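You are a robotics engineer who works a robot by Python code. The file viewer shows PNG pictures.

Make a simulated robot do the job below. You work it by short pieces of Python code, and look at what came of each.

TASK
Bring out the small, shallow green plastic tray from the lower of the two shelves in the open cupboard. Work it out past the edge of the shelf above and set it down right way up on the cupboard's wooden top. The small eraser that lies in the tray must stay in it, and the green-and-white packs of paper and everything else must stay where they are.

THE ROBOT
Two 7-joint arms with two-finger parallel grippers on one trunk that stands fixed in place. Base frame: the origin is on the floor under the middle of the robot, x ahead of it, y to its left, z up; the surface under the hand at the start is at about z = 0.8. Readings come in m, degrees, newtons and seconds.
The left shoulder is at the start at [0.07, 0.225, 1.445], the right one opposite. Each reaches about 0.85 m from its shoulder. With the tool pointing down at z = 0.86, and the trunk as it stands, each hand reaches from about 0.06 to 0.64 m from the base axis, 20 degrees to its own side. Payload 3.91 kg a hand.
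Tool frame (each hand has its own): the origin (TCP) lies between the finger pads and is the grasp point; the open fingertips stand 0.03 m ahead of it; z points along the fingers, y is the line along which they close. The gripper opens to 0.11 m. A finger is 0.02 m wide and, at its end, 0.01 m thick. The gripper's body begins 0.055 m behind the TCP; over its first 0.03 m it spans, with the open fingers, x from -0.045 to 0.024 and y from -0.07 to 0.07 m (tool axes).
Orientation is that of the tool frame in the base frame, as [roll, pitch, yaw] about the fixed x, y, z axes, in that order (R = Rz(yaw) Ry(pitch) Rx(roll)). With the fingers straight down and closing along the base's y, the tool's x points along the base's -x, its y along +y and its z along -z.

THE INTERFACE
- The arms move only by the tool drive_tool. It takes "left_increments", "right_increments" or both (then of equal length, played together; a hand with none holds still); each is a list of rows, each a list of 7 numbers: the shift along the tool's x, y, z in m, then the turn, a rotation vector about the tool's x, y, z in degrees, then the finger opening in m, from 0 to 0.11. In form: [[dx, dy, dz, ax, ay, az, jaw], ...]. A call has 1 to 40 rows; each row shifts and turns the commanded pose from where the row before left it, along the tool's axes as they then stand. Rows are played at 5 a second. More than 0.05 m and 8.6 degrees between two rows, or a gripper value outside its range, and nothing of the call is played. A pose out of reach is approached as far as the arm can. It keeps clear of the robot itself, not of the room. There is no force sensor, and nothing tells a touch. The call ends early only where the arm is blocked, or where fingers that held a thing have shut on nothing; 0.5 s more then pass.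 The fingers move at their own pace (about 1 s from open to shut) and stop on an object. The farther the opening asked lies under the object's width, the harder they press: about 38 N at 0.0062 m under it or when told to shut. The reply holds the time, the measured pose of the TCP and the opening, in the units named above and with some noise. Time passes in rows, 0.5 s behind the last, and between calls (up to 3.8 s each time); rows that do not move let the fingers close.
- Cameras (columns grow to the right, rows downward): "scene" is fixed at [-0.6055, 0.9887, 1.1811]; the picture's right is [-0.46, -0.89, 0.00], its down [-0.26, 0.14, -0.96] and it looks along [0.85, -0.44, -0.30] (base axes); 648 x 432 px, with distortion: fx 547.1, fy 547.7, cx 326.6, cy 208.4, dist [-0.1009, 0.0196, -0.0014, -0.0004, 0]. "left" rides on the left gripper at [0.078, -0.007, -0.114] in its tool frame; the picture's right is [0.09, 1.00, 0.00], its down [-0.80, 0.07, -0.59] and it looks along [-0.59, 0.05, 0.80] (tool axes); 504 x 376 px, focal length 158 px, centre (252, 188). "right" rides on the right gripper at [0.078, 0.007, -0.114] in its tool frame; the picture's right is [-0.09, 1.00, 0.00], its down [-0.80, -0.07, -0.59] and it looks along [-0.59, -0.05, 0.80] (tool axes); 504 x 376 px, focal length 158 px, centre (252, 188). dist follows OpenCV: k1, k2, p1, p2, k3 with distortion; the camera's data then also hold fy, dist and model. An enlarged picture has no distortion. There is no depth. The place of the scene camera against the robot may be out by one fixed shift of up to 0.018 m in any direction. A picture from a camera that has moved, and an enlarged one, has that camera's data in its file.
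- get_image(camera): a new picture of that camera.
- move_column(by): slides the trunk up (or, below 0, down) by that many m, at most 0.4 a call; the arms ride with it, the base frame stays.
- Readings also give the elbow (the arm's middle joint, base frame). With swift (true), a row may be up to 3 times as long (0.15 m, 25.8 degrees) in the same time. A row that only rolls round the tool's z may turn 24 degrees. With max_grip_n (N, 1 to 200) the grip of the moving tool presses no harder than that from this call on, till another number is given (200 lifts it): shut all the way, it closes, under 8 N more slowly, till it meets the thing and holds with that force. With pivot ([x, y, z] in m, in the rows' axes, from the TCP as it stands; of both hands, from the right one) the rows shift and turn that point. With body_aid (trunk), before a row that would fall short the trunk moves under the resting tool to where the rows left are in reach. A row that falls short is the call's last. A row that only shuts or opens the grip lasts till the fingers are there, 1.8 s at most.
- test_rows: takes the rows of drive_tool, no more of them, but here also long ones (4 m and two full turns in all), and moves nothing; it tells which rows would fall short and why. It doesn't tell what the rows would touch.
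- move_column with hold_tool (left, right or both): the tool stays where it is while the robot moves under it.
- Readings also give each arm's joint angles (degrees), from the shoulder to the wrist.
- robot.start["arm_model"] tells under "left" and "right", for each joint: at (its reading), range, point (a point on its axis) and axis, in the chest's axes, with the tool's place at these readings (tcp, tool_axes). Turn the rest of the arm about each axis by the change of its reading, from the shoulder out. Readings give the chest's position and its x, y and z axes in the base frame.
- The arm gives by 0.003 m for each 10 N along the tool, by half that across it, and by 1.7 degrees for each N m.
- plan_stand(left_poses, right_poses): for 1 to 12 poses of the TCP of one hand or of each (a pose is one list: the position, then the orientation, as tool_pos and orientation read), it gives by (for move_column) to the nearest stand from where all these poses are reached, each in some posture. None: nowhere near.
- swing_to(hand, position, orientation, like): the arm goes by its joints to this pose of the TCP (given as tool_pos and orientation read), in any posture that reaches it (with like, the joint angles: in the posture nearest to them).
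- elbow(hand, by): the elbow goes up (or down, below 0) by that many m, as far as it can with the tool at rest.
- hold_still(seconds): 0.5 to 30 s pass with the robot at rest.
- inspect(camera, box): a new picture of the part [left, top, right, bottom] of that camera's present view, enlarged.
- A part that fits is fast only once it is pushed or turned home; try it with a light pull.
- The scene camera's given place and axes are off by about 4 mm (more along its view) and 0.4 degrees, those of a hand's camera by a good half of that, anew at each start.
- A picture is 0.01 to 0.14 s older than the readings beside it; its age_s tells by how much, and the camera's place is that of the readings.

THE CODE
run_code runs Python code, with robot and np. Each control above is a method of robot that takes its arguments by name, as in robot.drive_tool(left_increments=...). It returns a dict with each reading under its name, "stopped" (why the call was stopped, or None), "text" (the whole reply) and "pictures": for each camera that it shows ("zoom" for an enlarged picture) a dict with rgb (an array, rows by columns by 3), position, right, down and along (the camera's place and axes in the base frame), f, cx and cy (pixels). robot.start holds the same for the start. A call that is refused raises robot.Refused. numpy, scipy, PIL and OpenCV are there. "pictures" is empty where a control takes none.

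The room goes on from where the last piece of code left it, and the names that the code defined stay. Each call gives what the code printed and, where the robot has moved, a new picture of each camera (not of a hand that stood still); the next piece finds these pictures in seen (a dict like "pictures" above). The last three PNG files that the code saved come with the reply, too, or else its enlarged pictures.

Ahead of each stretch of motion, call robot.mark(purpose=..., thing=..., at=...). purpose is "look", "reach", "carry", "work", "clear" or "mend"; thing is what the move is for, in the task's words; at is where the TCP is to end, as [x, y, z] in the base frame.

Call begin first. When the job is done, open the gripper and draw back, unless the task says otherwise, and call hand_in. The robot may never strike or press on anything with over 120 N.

Request:
begin()

```text
The code runs in /workdir/runs/start0.
time_s: 0.0
left_tool_pos: [0.426, 0.283, 0.96]
left_orientation: [-179.9, -0.2, -179.9]
left_finger_gap: 0.11
left_joint angles: [-4.4, -0.8, 9.4, 98.7, -0.5, -94.1, -8.9]
left_elbow: [0.0671, 0.2246, 1.1461]
right_tool_pos: [0.443, -0.0174, 1.0066]
right_orientation: [180.0, -0.1, 180.0]
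right_finger_gap: 0.1101
right_joint angles: [8.7, -3.1, -32.2, 91.5, 10.9, -100.6, 21.5]
right_elbow: [0.1318, -0.1984, 1.1513]
trunk travel left (down, up): [-0.94, 0.0]
chest position: [0.0034, 0.0007, 1.4443]
chest axes: [[1.0, -0.0004, -0.0029], [0.0004, 1.0, -0.0008], [0.0029, 0.0008, 1.0]]
at 0 s; pictures: scene, right, left
```

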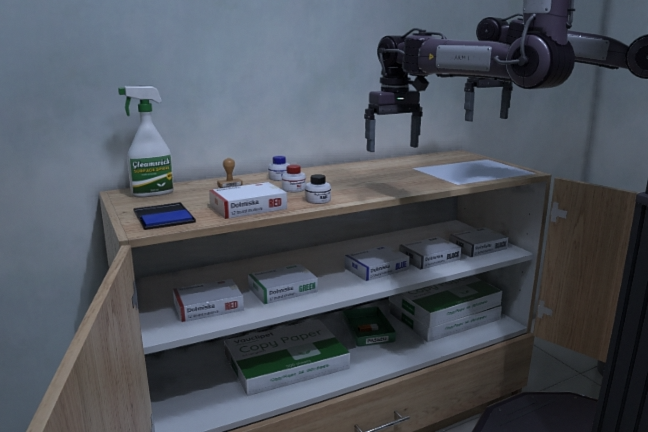

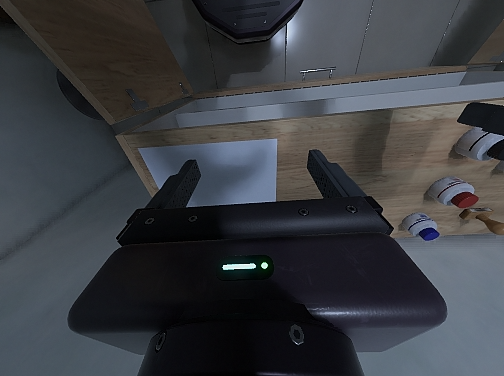

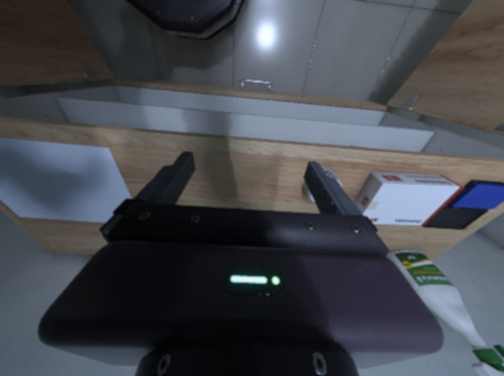

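```python
print(robot.start.keys())
print(robot.start['arm_model'])
for k,v in robot.start['pictures'].items():
    print(k,{a:b for a,b in v.items() if a!='rgb'})
from PIL import Image
r=robot.inspect(camera='scene',box=[320,280,428,352])
z1=r['pictures']['zoom']
print({a:b for a,b in z1.items() if a!='rgb'}, z1['rgb'].shape)
r=robot.inspect(camera='scene',box=[200,200,560,432])
z2=r['pictures']['zoom']
print({a:b for a,b in z2.items() if a!='rgb'}, z2['rgb'].shape)
print(r['text'])
```

```text
dict_keys(['stopped', 'text', 'time_s', 'left_tool_pos', 'left_orientation', 'left_finger_gap', 'left_joint angles', 'left_elbow', 'right_tool_pos', 'right_orientation', 'right_finger_gap', 'right_joint angles', 'right_elbow', 'trunk travel left (down, up)', 'chest position', 'chest axes', 'pictures', 'arm_model'])
{'left': {'at': [-4.42, -0.79, 9.42, 98.69, -0.55, -94.09, -8.92], 'range': [[-66.0, 170.0], [-23.0, 147.0], [-147.0, 147.0], [2.0, 144.0], [-84.0, 84.0], [-115.0, 115.0], [-172.0, 172.0]], 'point': [[0.0658, 0.1539, 0.0005], [0.0658, 0.2239, 0.0006], [0.0591, 0.2227, -0.0892], [0.0632, 0.2232, -0.3001], [0.345, 0.2701, -0.2983], [0.4189, 0.2817, -0.2926], [0.4192, 0.2818, -0.3476]], 'axis': [[0.0, -1.0, -0.0008], [0.9972, 0.0001, -0.0741], [0.0741, 0.013, 0.9972], [0.1642, -0.9864, 0.0007], [-0.0754, -0.0119, 0.9971], [0.1548, -0.9879, 0.0], [-0.0048, -0.0008, 1.0]], 'slides': [False, False, False, False, False, False, False], 'tcp': [0.4198, 0.2819, -0.4826], 'tool_axes': [[-1.0, 0.0003, -0.0048], [0.0003, 1.0, 0.0008], [0.0048, 0.0008, -1.0]]}, 'right': {'at': [8.67, -3.14, -32.15, 91.54, 10.89, -100.61, 21.54], 'range': [[-66.0, 170.0], [-23.0, 147.0], [-147.0, 147.0], [2.0, 144.0], [-84.0, 84.0], [-115.0, 115.0], [-172.0, 172.0]], 'point': [[0.0658, -0.1561, 0.0003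], [0.0658, -0.2261, 0.0002], [0.0796, -0.2212, -0.0886], [0.1284, -0.1989, -0.2926], [0.3678, -0.0465, -0.2593], [0.4363, -0.0195, -0.2452], [0.4366, -0.0194, -0.3002]], 'axis': [[0.0, -1.0, -0.0008], [-0.9881, 0.0001, -0.1536], [0.1534, 0.0555, -0.9866], [0.533, -0.8454, 0.0353], [0.1756, 0.0697, -0.982], [0.3671, -0.9302, -0.0004], [0.0045, 0.0022, -1.0]], 'slides': [False, False, False, False, False, False, False], 'tcp': [0.4372, -0.0191, -0.4352], 'tool_axes': [[-1.0, 0.0, -0.0045], [0.0, 1.0, 0.0022], [0.0045, 0.0022, -1.0]]}}
scene {'position': array([-0.6055,  0.9887,  1.1811]), 'right': array([-0.4574, -0.8893,  0.    ]), 'down': array([-0.2634,  0.1354, -0.9551]), 'along': array([ 0.8494, -0.4368, -0.2962]), 'f': 547.1, 'cx': 326.6, 'cy': 208.4, 'fy': 547.7, 'dist': array([-0.1009,  0.0196, -0.0014, -0.0004,  0.    ]), 'model': 'radial', 'age_s': 0.079}
right {'position': array([ 0.3656, -0.0105,  1.1219]), 'right': array([8.680e-02, 9.962e-01, 8.000e-04]), 'down': array([ 0.8011, -0.0703,  0.5944]), 'along': array([ 0.5922, -0.0509, -0.8042]), 'f': 158.1, 'cx': 252.0, 'cy': 188.0, 'age_s': 0.034}
left {'position': array([0.3486, 0.2769, 1.073 ]), 'right': array([-0.0871,  0.9962, -0.0014]), 'down': array([0.8025, 0.071 , 0.5923]), 'along': array([ 0.5902,  0.0505, -0.8057]), 'f': 158.1, 'cx': 252.0, 'cy': 188.0, 'age_s': 0.038}
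{'position': array([-0.6055,  0.9887,  1.1811]), 'right': array([-0.4574, -0.8893,  0.    ]), 'down': array([-0.2634,  0.1354, -0.9551]), 'along': array([ 0.8494, -0.4368, -0.2962]), 'f': 3243.9, 'cx': 39.5, 'cy': -425.0, 'age_s': 0.079} (436, 648, 3)
{'position': array([-0.6055,  0.9887,  1.1811]), 'right': array([-0.4574, -0.8893,  0.    ]), 'down': array([-0.2634,  0.1354, -0.9551]), 'along': array([ 0.8494, -0.4368, -0.2962]), 'f': 953.2, 'cx': 225.7, 'cy': 23.2, 'age_s': 0.079} (436, 648, 3)
1.74 times; it has an f, cx and cy of its own
at 0 s; pictures: 002_zoom.png, 003_zoom.png
```

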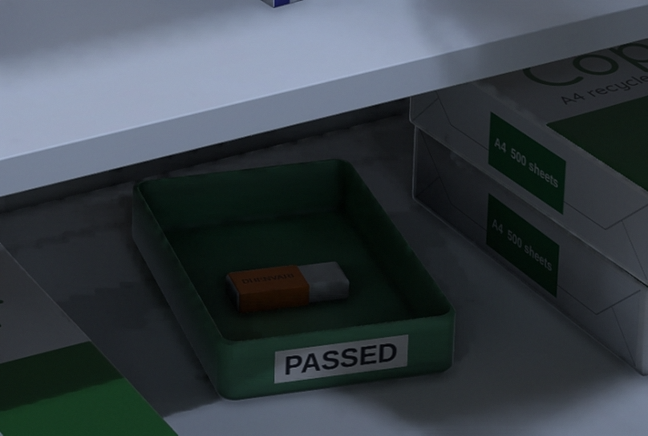

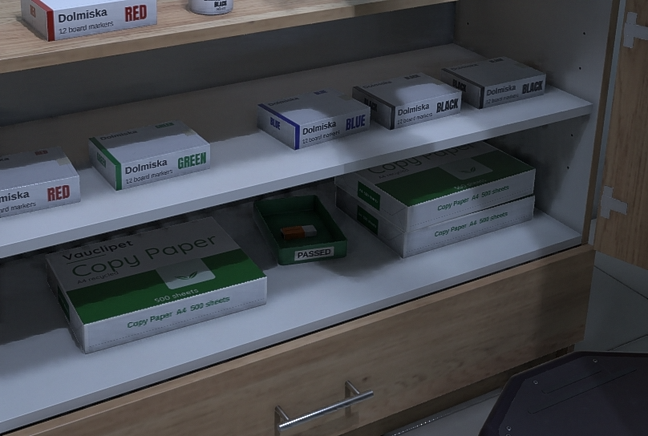

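```python
import cv2
def gam(a,g=0.6): return (255*(a/255.)**g).astype(np.uint8)
def zoom(cam,box,name,g=0.6,s=1.5):
    z=robot.inspect(camera=cam,box=box)['pictures']['zoom']
    im=cv2.resize(gam(z['rgb'],g),None,fx=s,fy=s,interpolation=cv2.INTER_CUBIC)
    Image.fromarray(im).save(name)
    z=dict(z); z['f']*=s; z['cx']=(z['cx']+.5)*s-.5; z['cy']=(z['cy']+.5)*s-.5; z['rgb']=im
    print(name,im.shape)
    return z
zA=zoom('scene',[440,130,648,400],'a.png')
zB=zoom('right',[60,0,504,260],'b.png',s=2)
zC=zoom('left',[0,0,504,280],'c.png',s=2)
```

```text
a.png (654, 972, 3)
b.png (752, 1008, 3)
c.png (752, 1008, 3)
at 0 s; pictures: a.png, b.png, c.png
```

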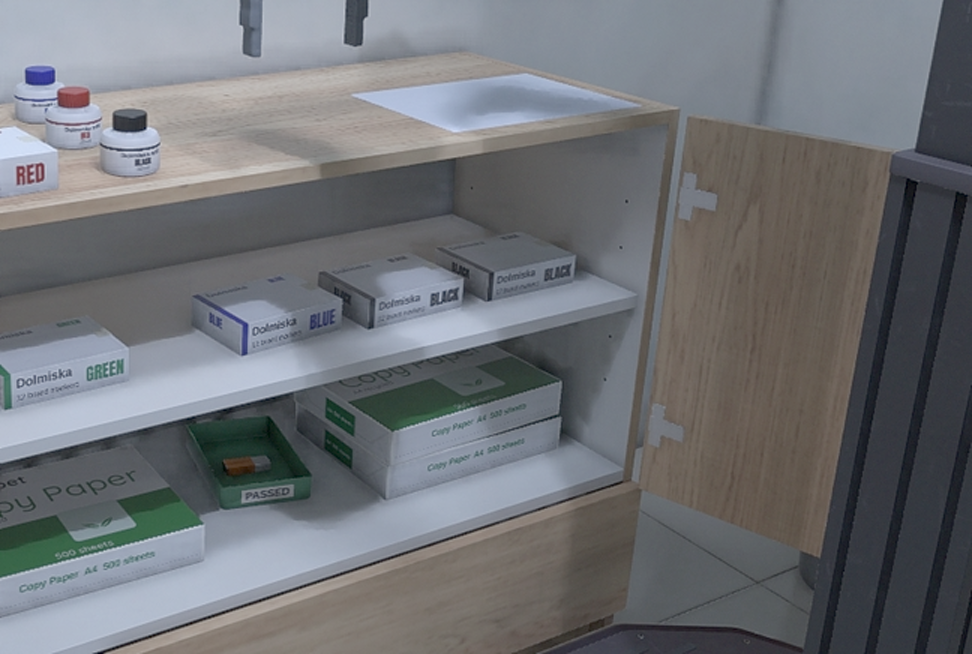

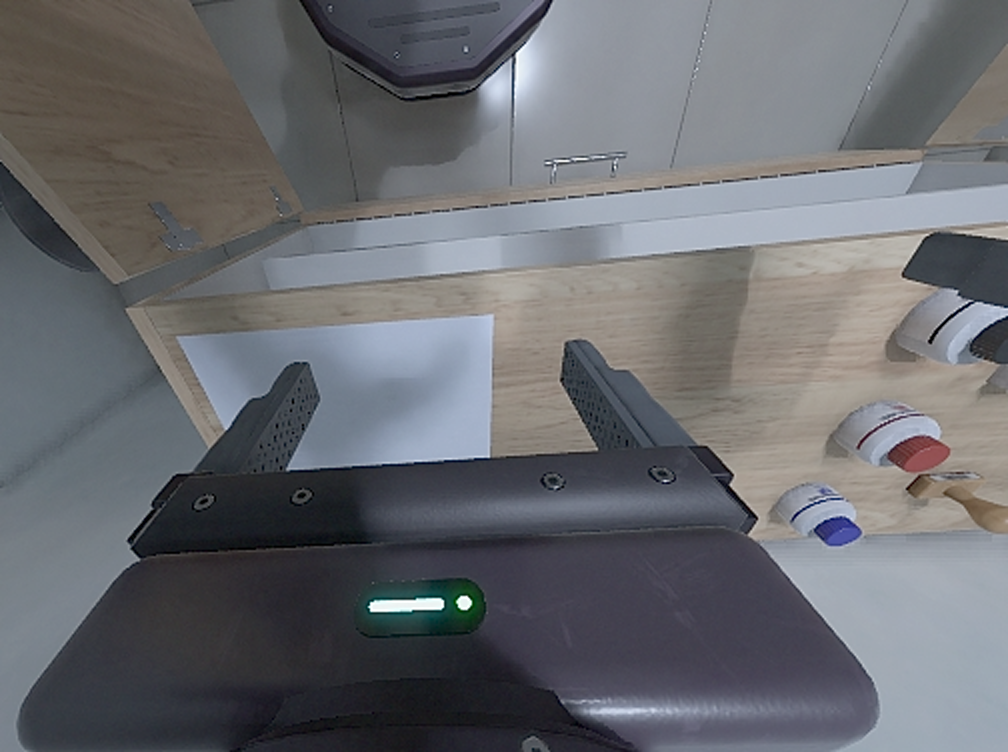

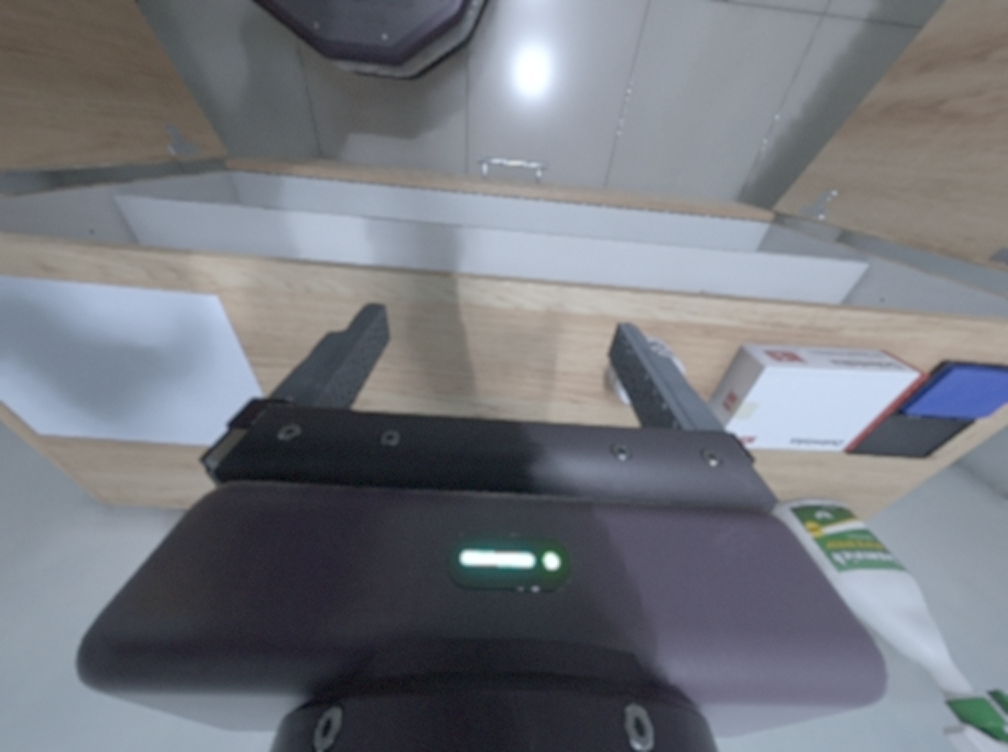

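```python
def ray(c,u,v):
    if 'dist' in c and c.get('dist') is not None:
        K=np.array([[c['f'],0,c['cx']],[0,c['fy'],c['cy']],[0,0,1]])
        x,y=cv2.undistortPoints(np.array([[[u,v]]],float),K,np.array(c['dist'])).ravel()
    else:
        x,y=(u-c['cx'])/c['f'],(v-c['cy'])/c['f']
    d=np.array(c['along'])+x*np.array(c['right'])+y*np.array(c['down'])
    return np.array(c['position']),d/np.linalg.norm(d)
def tri(*obs):
    A=np.zeros((3,3));b=np.zeros(3);rs=[ray(*o) for o in obs]
    for p,d in rs:
        M=np.eye(3)-np.outer(d,d);A+=M;b+=M@p
    X=np.linalg.solve(A,b)
    return X.round(4),[round(float(np.linalg.norm(np.cross(X-p,d))),4) for p,d in rs]
def hit(c,u,v,val,ax=2):
    p,d=ray(c,u,v);return (p+d*(val-p[ax])/d[ax]).round(4)
def proj(c,X):
    d=np.array(X)-c['position'];z=d@c['along'];x=d@c['right']/z;y=d@c['down']/z
    if c.get('dist') is not None:
        k1,k2,p1,p2,k3=c['dist'];r2=x*x+y*y;k=1+k1*r2+k2*r2*r2
        x,y=x*k+2*p1*x*y+p2*(r2+2*x*x),y*k+p1*(r2+2*y*y)+2*p2*x*y
    return np.array([c['cx']+c['f']*x,c['cy']+c.get('fy',c['f'])*y])
print('top front right',tri((zA,679,108),(zB,128,309)))
print('paper front left',tri((zA,455,132),(zB,493,315),(zC,217,295)))
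print('paper front right',tri((zA,640,105),(zB,177,336)))
print('upper shelf front right',tri((zA,636,294),(zB,265,259),(zC,115,196)))
print('lower shelf front right',tri((zA,624,471),(zB,304,226),(zC,233,172)))
print('black ink top',tri((zA,129,113),(zB,1010,335)))
print('red ink top',tri((zA,73,90),(zB,927,455)))
print('blue ink top',tri((zA,40,69),(zB,845,534)))
zD=zoom('scene',[60,150,400,432],'d.png')
zE=zoom('scene',[330,290,410,350],'e.png',g=0.5)
zF=zoom('scene',[470,230,570,350],'f.png',g=0.6)
```

```text
top front right (array([ 0.4439, -0.2816,  0.8142]), [0.0005, 0.0005])
paper front left (array([0.4791, 0.0339, 0.8098]), [0.0054, 0.0041, 0.0032])
paper front right (array([ 0.4715, -0.2484,  0.8162]), [0.003, 0.003])
upper shelf front right (array([ 0.4553, -0.2612,  0.5683]), [0.0016, 0.0013, 0.0009])
lower shelf front right (array([ 0.4454, -0.2732,  0.3123]), [0.005, 0.0064, 0.0051])
black ink top (array([0.5167, 0.4296, 0.8629]), [0.0102, 0.0102])
red ink top (array([0.6347, 0.4421, 0.8668]), [0.007, 0.007])
blue ink top (array([0.7535, 0.4324, 0.8674]), [0.0064, 0.0064])
d.png (654, 972, 3)
e.png (654, 972, 3)
f.png (654, 972, 3)
at 0 s; pictures: d.png, e.png, f.png
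```

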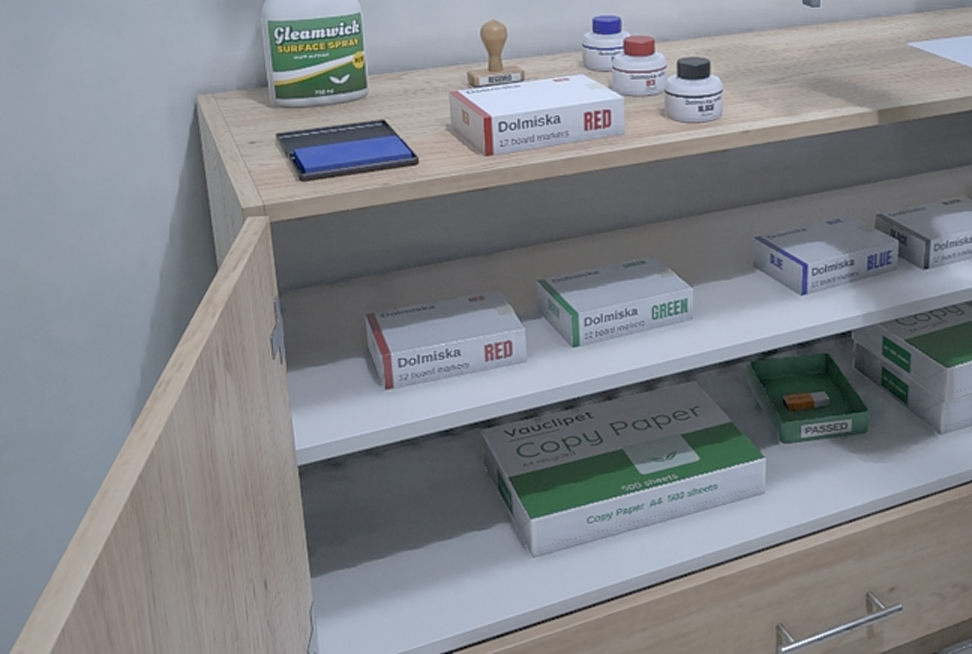

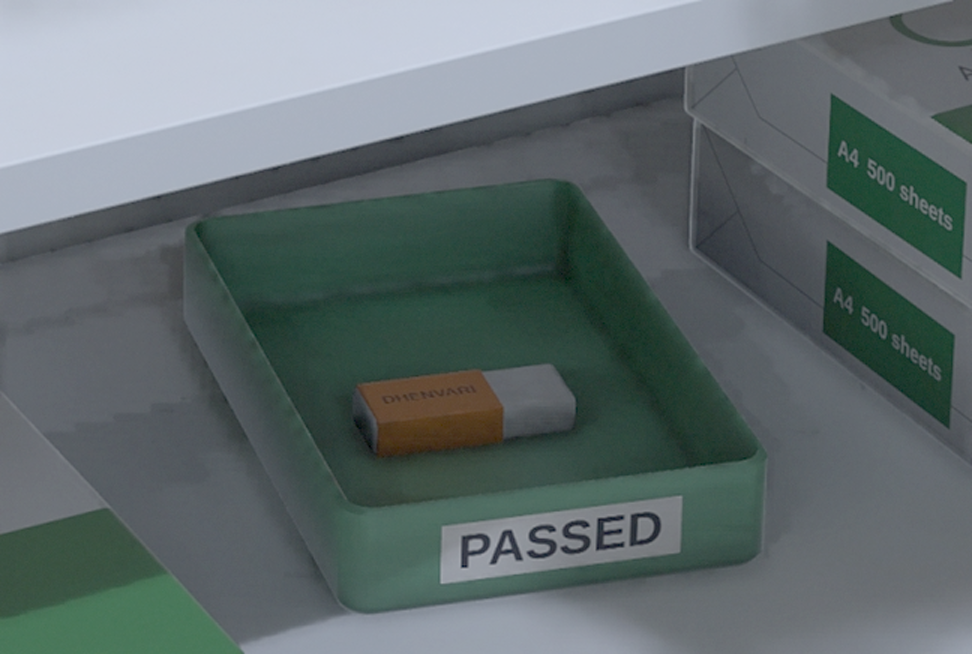

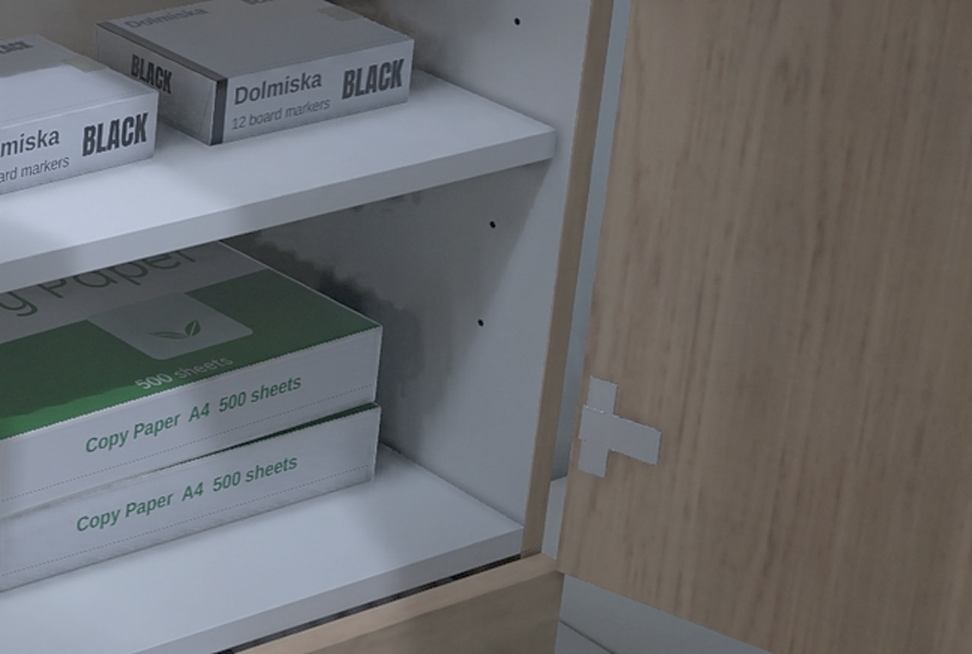

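```python
zG=zoom('scene',[350,20,440,160],'g.png',g=0.6)
zH=zoom('scene',[445,55,530,130],'h.png',g=0.6)
def mark(z,pts,name):
    im=z['rgb'].copy()
    for p in pts:
        u,v=proj(z,p); cv2.circle(im,(int(round(u)),int(round(v))),2,(255,0,0),-1)
    Image.fromarray(im).save(name)
def tips(P):
    P=np.array(P);return [P+[dx,s*dy,-0.03] for dx in(-.01,.01) for dy in (.055,.065) for s in (1,-1)]
mark(zG,tips(robot.start['left_tool_pos']),'g.png')
mark(zH,tips(robot.start['right_tool_pos']),'h.png')
for zz in (0.31,0.32,0.33):
    print(zz,'tray bottom FL',hit(zE,347,613,zz),'FR',hit(zE,762,560,zz),'BL',hit(zE,184,318,zz))
    print('  stack right: near-left',hit(zA,386,500,zz),'near right',hit(zA,559,447,zz),'back left',hit(zE,692,250,zz))
    print('  left pack: ',hit(zD,533,556,zz),hit(zD,764,492,zz))
    print('  shelf corner',hit(zF,523,527,zz))
print(hit(zF,523,527,0.45,0),hit(zF,556,128,0.455,0),hit(zF,554,158,0.455,0))
```

```text
g.png (654, 972, 3)
h.png (654, 972, 3)
0.31 tray bottom FL [0.6175 0.2573 0.31  ] FR [0.5881 0.1398 0.31  ] BL [0.7835 0.2174 0.31  ]
  stack right: near-left [0.5405 0.0561 0.31  ] near right [ 0.5425 -0.2449  0.31  ] back left [0.7491 0.0567 0.31  ]
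  left pack:  [0.5423 0.6287 0.31  ] [0.5321 0.3328 0.31  ]
  shelf corner [ 0.4565 -0.2775  0.31  ]
0.32 tray bottom FL [0.6034 0.2657 0.32  ] FR [0.5744 0.1496 0.32  ] BL [0.7676 0.2263 0.32  ]
  stack right: near-left [0.5273 0.0668 0.32  ] near right [ 0.5293 -0.2307  0.32  ] back left [0.7336 0.0674 0.32  ]
  left pack:  [0.5292 0.6328 0.32  ] [0.5191 0.3404 0.32  ]
  shelf corner [ 0.4443 -0.2629  0.32  ]
0.33 tray bottom FL [0.5894 0.2741 0.33  ] FR [0.5607 0.1593 0.33  ] BL [0.7516 0.2351 0.33  ]
  stack right: near-left [0.5142 0.0775 0.33  ] near right [ 0.5161 -0.2166  0.33  ] back left [0.718  0.0781 0.33  ]
  left pack:  [0.516  0.6369 0.33  ] [0.506  0.3479 0.33  ]
  shelf corner [ 0.4321 -0.2484  0.33  ]
[ 0.45   -0.2697  0.3153] [ 0.455  -0.2622  0.5678] [ 0.455  -0.2636  0.5493]
at 0 s; pictures: g.png, h.png
```

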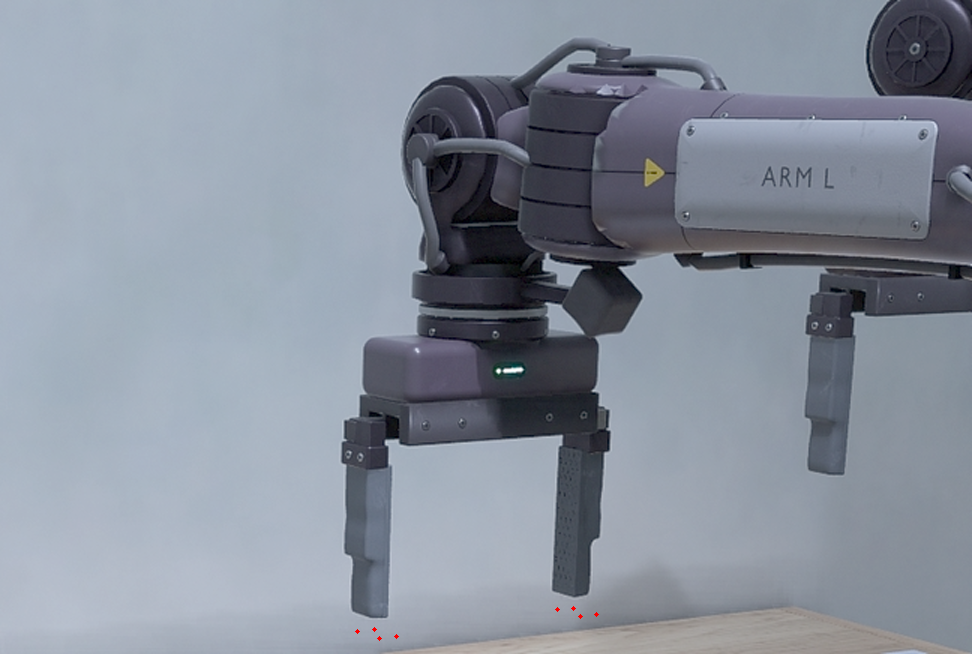

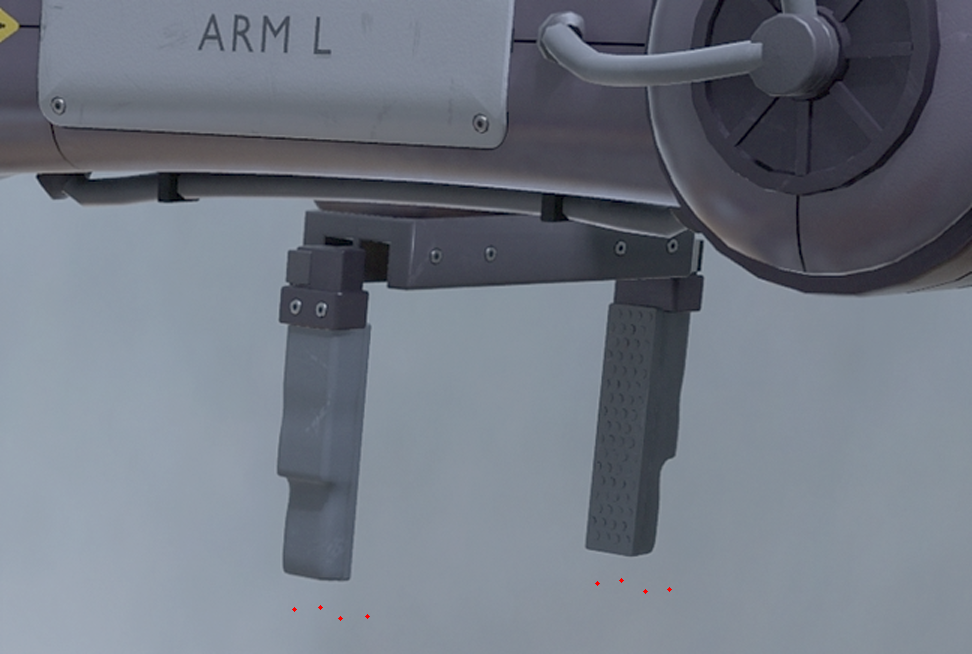

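```python
zI=zoom('right',[50,85,170,175],'i.png',g=0.6,s=2)
zJ=zoom('left',[350,85,504,200],'j.png',g=0.6,s=2)
zK=zoom('left',[0,60,140,165],'k.png',g=0.6,s=2)
```

```text
i.png (752, 1008, 3)
j.png (752, 1008, 3)
k.png (752, 1008, 3)
at 0 s; pictures: i.png, j.png, k.png
```

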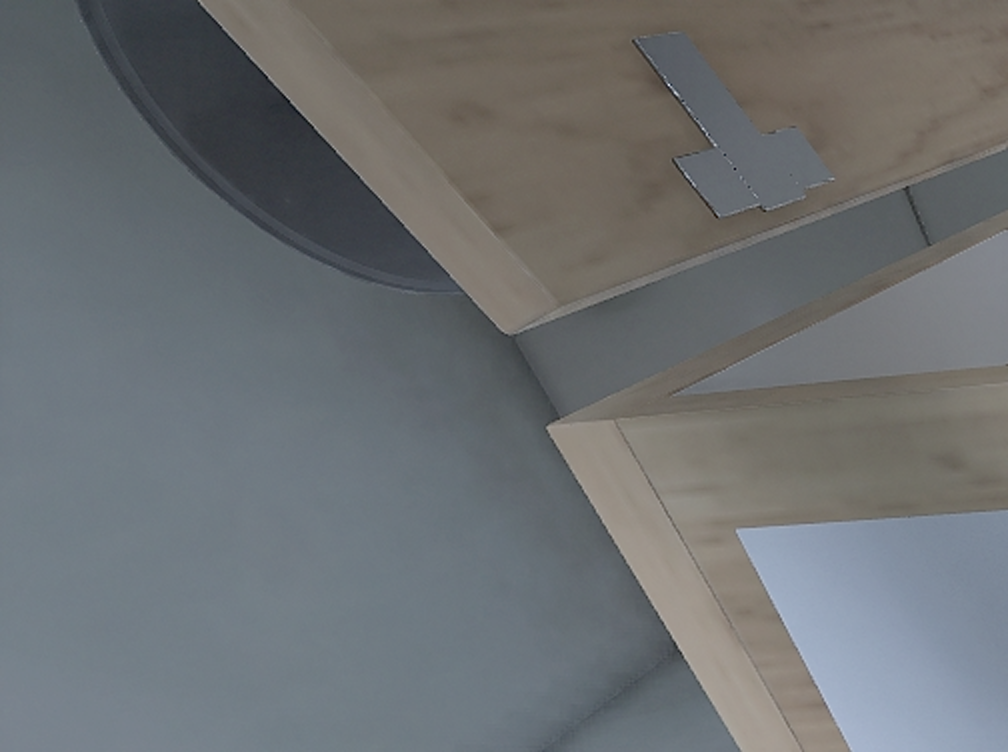

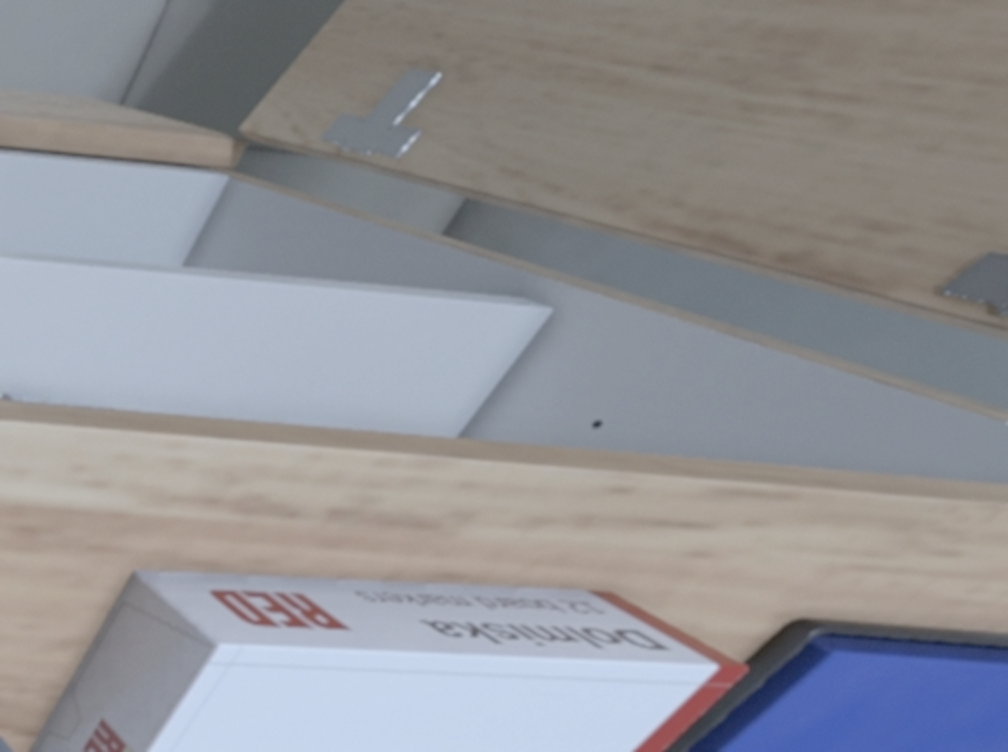

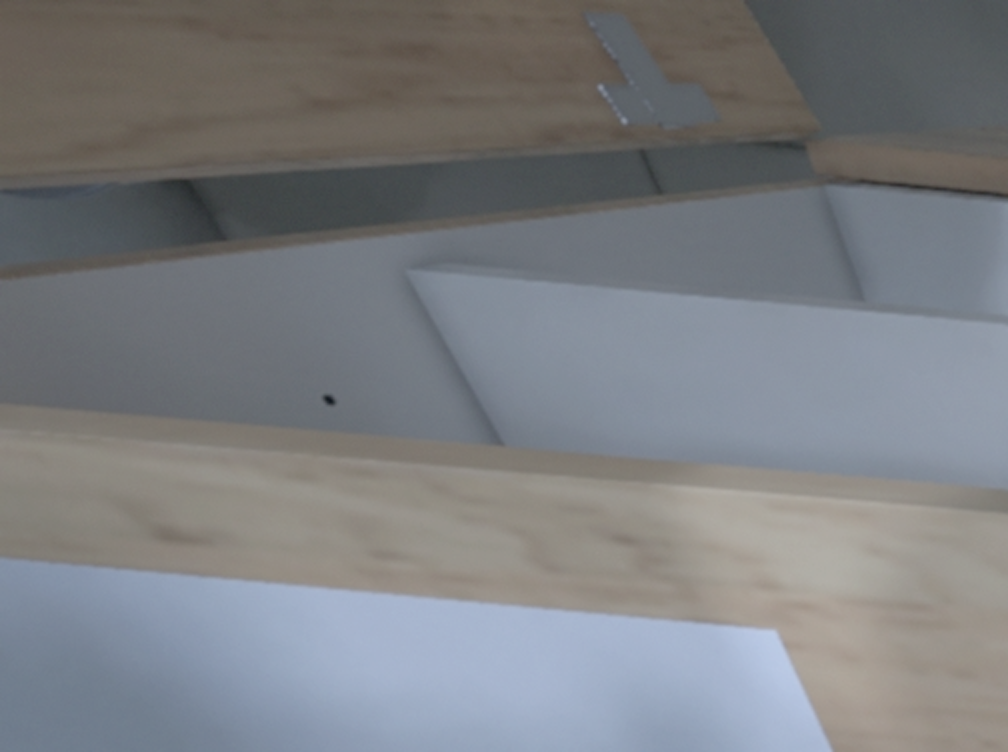

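```python
zL=zoom('scene',[440,320,648,432],'l.png',g=0.5)
zM=zoom('right',[0,0,300,150],'m.png',g=0.6,s=2)
zN=zoom('right',[380,50,504,140],'n.png',g=0.6,s=2)
```

```text
l.png (654, 972, 3)
m.png (752, 1008, 3)
n.png (752, 1008, 3)
at 0 s; pictures: l.png, m.png, n.png
```

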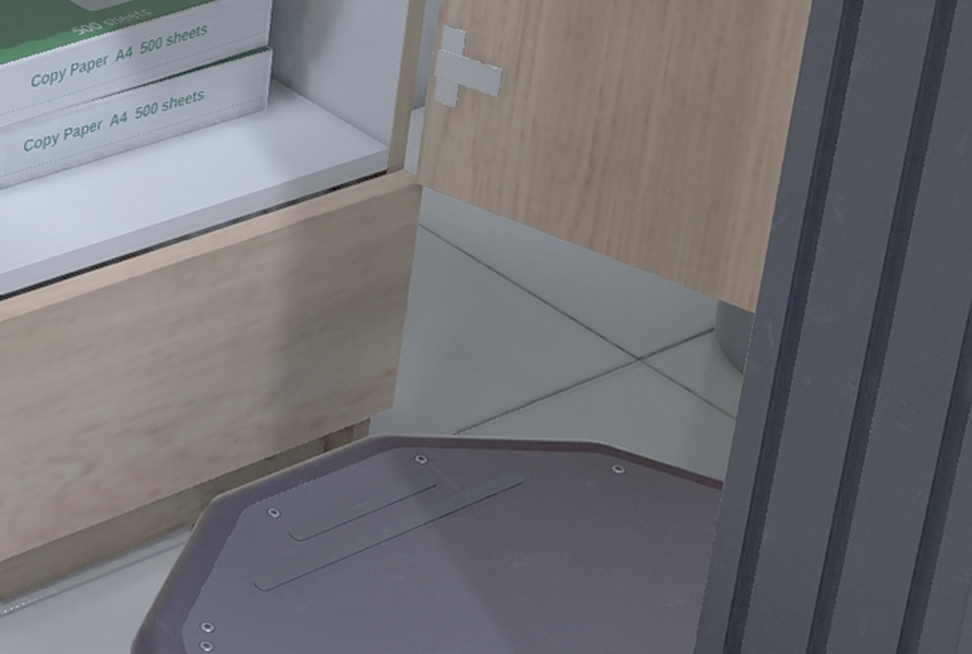

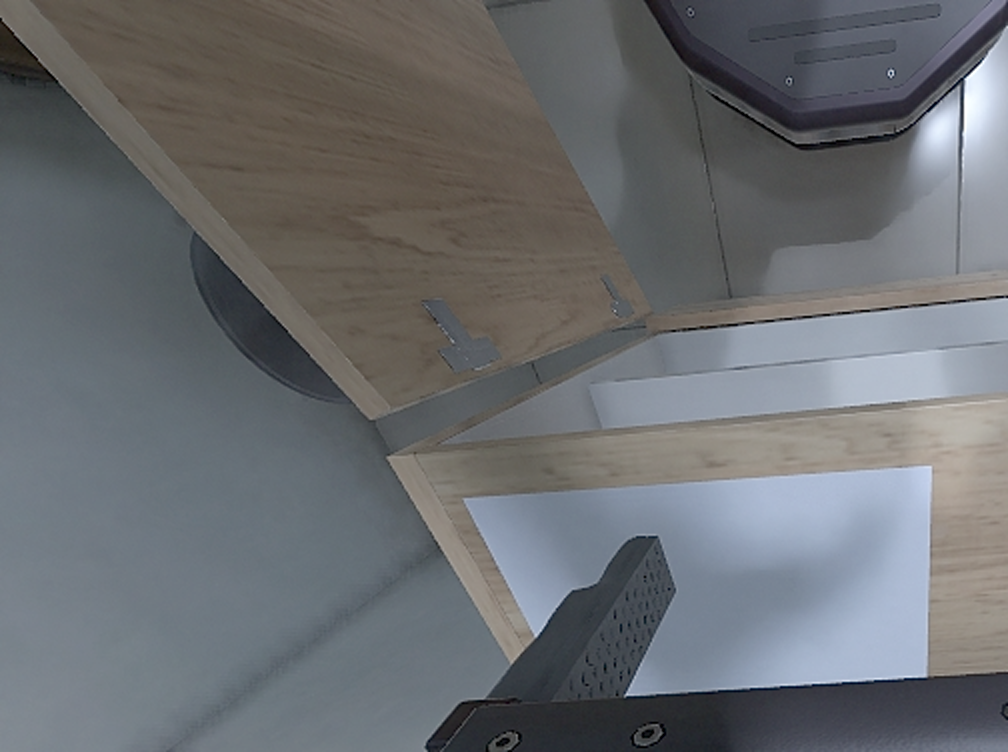

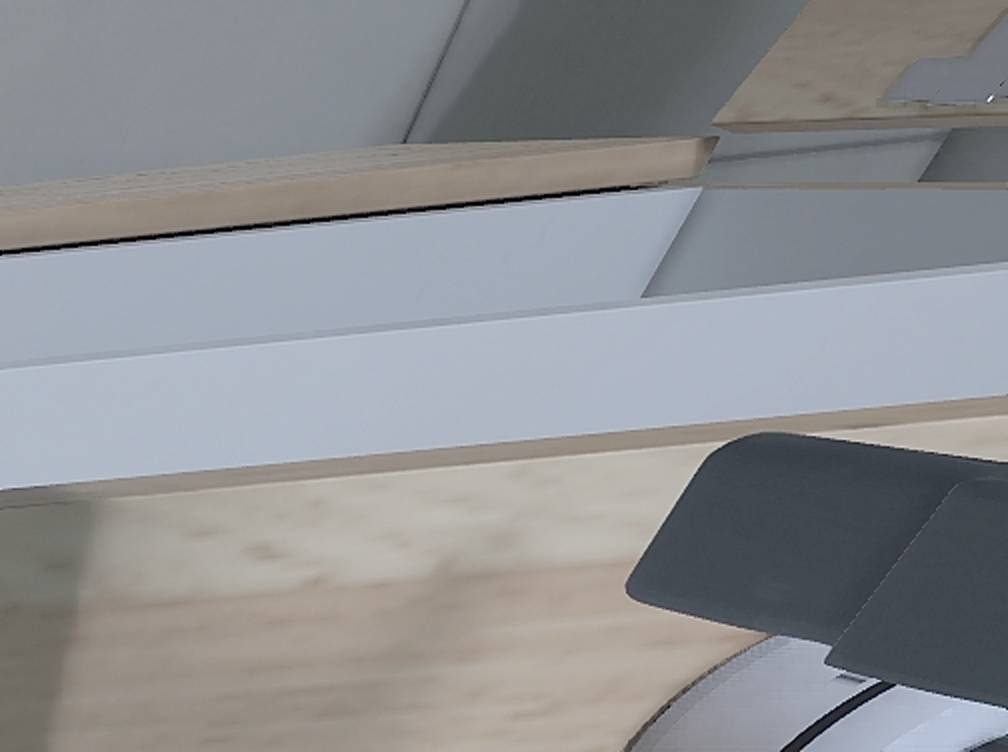

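```python
from scipy.optimize import least_squares
from scipy.spatial.transform import Rotation as Rot
cams={'A':('s',zA),'D':('s',zD),'E':('s',zE),'F':('s',zF),'G':('s',zG),'H':('s',zH),'L':('s',zL),
      'B':('r',zB),'I':('r',zI),'M':('r',zM),'N':('r',zN),'C':('l',zC),'J':('l',zJ),'K':('l',zK)}
pts={
'topFR':[('A',679,108),('I',547,428)],
'papFL':[('A',455,132),('M',932,466),('K',776,630)],
'papFR':[('A',641,105),('I',736,529)],
'upFR':[('F',556,128),('M',589,384),('K',405,270)],
'loFR':[('F',523,527),('M',656,336),('K',822,187)],
'loFL':[('N',702,188),('J',230,175)],
'hole':[('A',627,201),('K',329,400)],
'redTR':[('D',624,96),('J',217,644)],
'redBR':[('D',624,134),('J',135,572)],
'redTL':[('D',483,117),('J',749,669)],
'scr1':[('L',421,459),('M',789,81)],
'scr2':[('L',274,512),('M',891,73)],
'hinge':[('F',660,430),('K',587,13)],
}
L0=np.array(robot.start['left_tool_pos']);R0=np.array(robot.start['right_tool_pos'])
known=[('G',L0+[0,.06,-.03],(370,615)),('G',L0+[0,-.06,-.03],(571,595)),('H',R0+[0,.06,-.03],(317,576)),('H',R0+[0,-.06,-.03],(620,552))]
def adj(c,d):
    c=dict(c);R=Rot.from_rotvec(d[3:]).as_matrix()
    c['position']=np.array(c['position'])+d[:3]
    for k in('right','down','along'):c[k]=R@np.array(c[k])
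    return c
names=list(pts)
X0=np.array([tri(*[(cams[c][1],u,v) for c,u,v in pts[n]])[0] for n in names])
def res(p):
    D={'s':p[:6],'r':p[6:12],'l':p[12:18]};X=dict(zip(names,p[18:].reshape(-1,3)));o=[]
    for n in names:
        for c,u,v in pts[n]: o+=list((proj(adj(cams[c][1],D[cams[c][0]]),X[n])-[u,v])/2)
    for c,P,uv in known:o+=list((proj(adj(cams[c][1],D['s']),P)-uv)/3)
    o+=list(p[:3]/.01)+list(p[3:6]/.006)+list(p[6:9]/.002)+list(p[9:12]/.004)+list(p[12:15]/.002)+list(p[15:18]/.004)
    o+=[(X['topFR'][2]-X[k][2])/.001 for k in('papFL','papFR','redBR')]+[(X['loFR'][2]-X['loFL'][2])/.001,(X['loFR'][1]-X['upFR'][1])/.001,(X['loFR'][0]-X['topFR'][0])/.001]
    return np.array(o)
s=least_squares(res,np.r_[np.zeros(18),X0.ravel()],x_scale=.01)
print(s.cost,s.x[:18].reshape(3,6).round(4))
for n,x in zip(names,s.x[18:].reshape(-1,3)):print(n,x.round(4))
Ds,Dr,Dl=s.x[:6],s.x[6:12],s.x[12:18]
X=dict(zip(names,s.x[18:].reshape(-1,3)));zs=X['loFR'][2]
E,A_,D_,F_=[adj(z,Ds) for z in(zE,zA,zD,zF)]
print('stack',hit(A_,386,500,zs),hit(A_,559,447,zs),hit(E,692,250,zs))
print('left pack',hit(D_,533,556,zs),hit(D_,764,492,zs),hit(D_,697,382,zs+.05))
print('shelf under',hit(F_,554,158,X['upFR'][0],0))
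M_=adj(zM,Dr)
print('door top',hit(M_,390,408,.8),hit(M_,25,0,.8))
print('top back',hit(A_,468,52,X['topFR'][2]),'paper back',hit(A_,352,95,X['topFR'][2]),'ink',hit(A_,130,170,X['topFR'][2]))
# tray: sharp-corner estimates
def tray_pts(q):
    cx,cy,yaw,Lx,W,H=q;a=np.array([np.cos(yaw),np.sin(yaw),0]);b=np.array([-a[1],a[0],0]);c=np.array([cx,cy,zs])
    return {k:c+sx*Lx/2*a+sy*W/2*b+[0,0,h*H] for k,(sx,sy,h) in dict(FLt=(-1,1,1),FRt=(-1,-1,1),BLt=(1,1,1),BRt=(1,-1,1),FLb=(-1,1,0),FRb=(-1,-1,0),BLb=(1,1,0)).items()}
ob=dict(FLt=(347,515),FRt=(772,460),BLt=(181,219),BRt=(568,176),FLb=(343,617),FRb=(767,560),BLb=(180,315))
t=least_squares(lambda q:np.concatenate([proj(E,tray_pts(q)[k])-ob[k] for k in ob]),[.68,.18,-.24,.17,.12,.035])
print(t.x,np.degrees(t.x[2]),t.fun.round(1));print({k:v.round(4) for k,v in tray_pts(t.x).items()})
print('eraser',hit(E,380,457,zs+.002),hit(E,576,428,zs+.002),hit(E,356,420,zs+.002))
```

```text
128.44129381939683 [[-0.001   0.0001  0.0014  0.0018  0.0089 -0.0019]
 [ 0.0003 -0.001  -0.0002 -0.0004  0.0013 -0.0002]
 [-0.0016 -0.0005  0.0002  0.0022 -0.0061 -0.0027]]
topFR [ 0.4465 -0.2956  0.8028]
papFL [0.4798 0.0296 0.8031]
papFR [ 0.4751 -0.2634  0.8027]
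upFR [ 0.4579 -0.2797  0.5511]
loFR [ 0.4464 -0.2803  0.3001]
loFL [0.4452 0.8831 0.3   ]
hole [ 0.4791 -0.2215  0.6561]
redTR [0.4886 0.523  0.842 ]
redBR [0.4892 0.5245 0.8028]
redTL [0.4832 0.6723 0.8436]
scr1 [ 0.2147 -0.0642  0.2624]
scr2 [0.2186 0.0518 0.2631]
hinge [ 0.3723 -0.292   0.3963]
stack [0.5293 0.0562 0.3001] [ 0.53   -0.2438  0.3001] [0.735  0.0583 0.3001]
left pack [0.5335 0.628  0.3001] [0.5222 0.3324 0.3001] [0.7239 0.3239 0.3501]
shelf under [ 0.4579 -0.2785  0.5317]
door top [ 0.4201 -0.2795  0.8   ] [ 0.2599 -0.3328  0.8   ]
top back [ 0.8225 -0.2818  0.8028] paper back [0.6773 0.0338 0.8028] ink [0.5108 0.4337 0.8028]
[ 0.67394728  0.17891606 -0.23571677  0.17201276  0.12335945  0.03187836] -13.505576183082793 [-0.2  0.1 -0.9 -0.1 -0.6  1.3  1.7 -1.4  1.5 -0.  -0.7  0.4 -0.7 -0.4]
{'FLt': array([0.6047, 0.259 , 0.3319]), 'FRt': array([0.5759, 0.139 , 0.3319]), 'BLt': array([0.772 , 0.2188, 0.3319]), 'BRt': array([0.7432, 0.0989, 0.3319]), 'FLb': array([0.6047, 0.259 , 0.3001]), 'FRb': array([0.5759, 0.139 , 0.3001]), 'BLb': array([0.772 , 0.2188, 0.3001])}
eraser [0.6702 0.2089 0.3021] [0.6582 0.1498 0.3021] [0.6913 0.2045 0.3021]
at 0 s; pictures: none, as the robot has not moved
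```

```python
pts.pop('hole');names=list(pts)
X0=np.array([X[n] for n in names])
s=least_squares(res,np.r_[np.zeros(18),X0.ravel()],x_scale=.01)
print(s.cost,s.x[:18].reshape(3,6).round(4))
for n,x in zip(names,s.x[18:].reshape(-1,3)):print(n,x.round(4))
Ds,Dr,Dl=s.x[:6],s.x[6:12],s.x[12:18]
X=dict(zip(names,s.x[18:].reshape(-1,3)));zs=X['loFR'][2];zt=X['topFR'][2]
E,A_,D_,F_,G_=[adj(z,Ds) for z in(zE,zA,zD,zF,zG)]
print('stack',hit(A_,386,500,zs),hit(A_,559,447,zs),hit(E,692,250,zs))
p=hit(A_,386,500,zs);print('stack top',hit(A_,392,432,p[0],0))
print('left pack',hit(D_,533,556,zs),hit(D_,764,492,zs),hit(D_,697,382,zs+.05))
print('shelf under',hit(F_,554,158,X['upFR'][0],0))
t=least_squares(lambda q:np.concatenate([proj(E,tray_pts(q)[k])-ob[k] for k in ob]),[.68,.18,-.24,.17,.12,.035])
print(t.x,np.degrees(t.x[2]),t.fun.round(1));print({k:v.round(4) for k,v in tray_pts(t.x).items()})
print('eraser',hit(E,380,457,zs+.002),hit(E,576,428,zs+.002),hit(E,356,420,zs+.002))
# hand's shape
for n,uv,val,ax in [('rail near',(411,444),L0[0]-.024,0),('rail far',(598,432),L0[0]-.024,0),('j6 top',(450,77),L0[1]+.02,1),('j5 top',(600,68),.272,1),('j5 plug',(612,46),.272,1),('j5 bot',(590,264),.272,1),('cam low',(605,336),L0[1]-.007,1),('cam back',(625,290),L0[1]-.007,1),('body L',(363,360),L0[1]+.06,1),('body R',(598,360),L0[0]-.03,0)]:
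    print(n,(hit(G_,*uv,val,ax)-L0).round(3))
```

```text
4.606623655919505 [[-0.0026  0.0008 -0.0038  0.0015  0.004  -0.0021]
 [ 0.0003  0.0005 -0.0003  0.0002  0.0007  0.0013]
 [ 0.0004  0.0004 -0.0014  0.0034 -0.0032 -0.001 ]]
topFR [ 0.4472 -0.2941  0.8022]
papFL [0.4807 0.0322 0.8022]
papFR [ 0.4758 -0.2618  0.8022]
upFR [ 0.4589 -0.2765  0.5508]
loFR [ 0.447  -0.2769  0.3014]
loFL [0.4441 0.8838 0.3014]
redTR [0.4887 0.5229 0.8418]
redBR [0.4894 0.5249 0.8024]
redTL [0.4834 0.6722 0.8431]
scr1 [ 0.2157 -0.0621  0.2635]
scr2 [0.2194 0.0538 0.2642]
hinge [ 0.3732 -0.2887  0.3967]
stack [0.5309 0.057  0.3014] [ 0.5317 -0.243   0.3014] [0.738  0.058  0.3014]
stack top [0.5309 0.0544 0.3988]
left pack [0.5351 0.6285 0.3014] [0.5237 0.3331 0.3014] [0.7265 0.3238 0.3514]
shelf under [ 0.4589 -0.2779  0.5323]
[ 0.67647569  0.17895204 -0.2383733   0.17333924  0.12326798  0.03181516] -13.657783964839483 [-0.4 -0.1 -0.9 -0.  -0.6  1.3  1.4 -1.1  1.6 -0.1 -0.4  0.5 -0.6 -0.4]
{'FLt': array([0.6068, 0.2593, 0.3332]), 'FRt': array([0.5777, 0.1395, 0.3332]), 'BLt': array([0.7752, 0.2184, 0.3332]), 'BRt': array([0.7461, 0.0986, 0.3332]), 'FLb': array([0.6068, 0.2593, 0.3014]), 'FRb': array([0.5777, 0.1395, 0.3014]), 'BLb': array([0.7752, 0.2184, 0.3014])}
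eraser [0.6727 0.209  0.3034] [0.6606 0.1499 0.3034] [0.6939 0.2045 0.3034]
rail near [-0.024  0.055  0.056]
rail far [-0.024 -0.054  0.055]
j6 top [0.005 0.02  0.222]
j5 top [-0.069 -0.011  0.225]
j5 plug [-0.077 -0.011  0.234]
j5 bot [-0.069 -0.011  0.139]
cam low [-0.088 -0.007  0.109]
cam back [-0.101 -0.007  0.13 ]
body L [0.012 0.06  0.092]
body R [-0.03  -0.048  0.091]
at 0 s; pictures: none, as the robot has not moved
```

```python
from scipy.spatial.transform import Slerp
from scipy.interpolate import PchipInterpolator
def Rtool(pitch,head):
    p,h=np.radians([pitch,head])
    z=np.array([np.cos(p)*np.cos(h),np.cos(p)*np.sin(h),-np.sin(p)]);y=np.array([-np.sin(h),np.cos(h),0])
    return Rot.from_matrix(np.c_[np.cross(y,z),y,z])
def pose(r,h): return np.array(r[h+'_tool_pos']),Rot.from_euler('xyz',r[h+'_orientation'],degrees=True)
def path(way,n,jaw,knots=None):
    P=np.array([w[0] for w in way],float);Rs=Rot.concatenate([w[1] for w in way])
    if knots is None:
        knots=np.r_[0,np.cumsum(np.linalg.norm(np.diff(P,axis=0),axis=1))];knots/=knots[-1]
    u=np.linspace(0,1,n+1);u=np.clip(3*u**2-2*u**3,0,1)
    Q=PchipInterpolator(knots,P)(u);RR=Slerp(knots,Rs)(u)
    J=np.interp(u,[0,1],jaw) if np.ndim(jaw) else np.full(n+1,jaw)
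    return [[*map(float,RR[i].inv().apply(Q[i+1]-Q[i])),*map(float,(RR[i].inv()*RR[i+1]).as_rotvec(degrees=True)),float(J[i+1])] for i in range(n)]
def show(r):
    print({k:v for k,v in r.items() if k not in('pictures','text','arm_model')})
Rg=Rtool(37,-13.7);eg=Rg.as_euler('xyz',degrees=True).tolist();print(eg)
print(robot.plan_stand(left_poses=[[.613,.132,.335]+eg,[.26,.16,.37]+Rtool(37,0).as_euler('xyz',degrees=True).tolist()])['text'])
st=robot.start
rl=path([pose(st,'left'),([.375,.19,1.02],Rg)],12,(.11,.032))
pr=pose(st,'right');rr=path([pr,([.335,-.12,1.01],pr[1])],12,.11)
print(robot.test_rows(left_increments=rl,right_increments=rr)['text'])
```

```text
[-179.99999999999997, 53.000000000000014, 166.3]
by: -0.7
every row is in reach
at 0 s; pictures: scene
```

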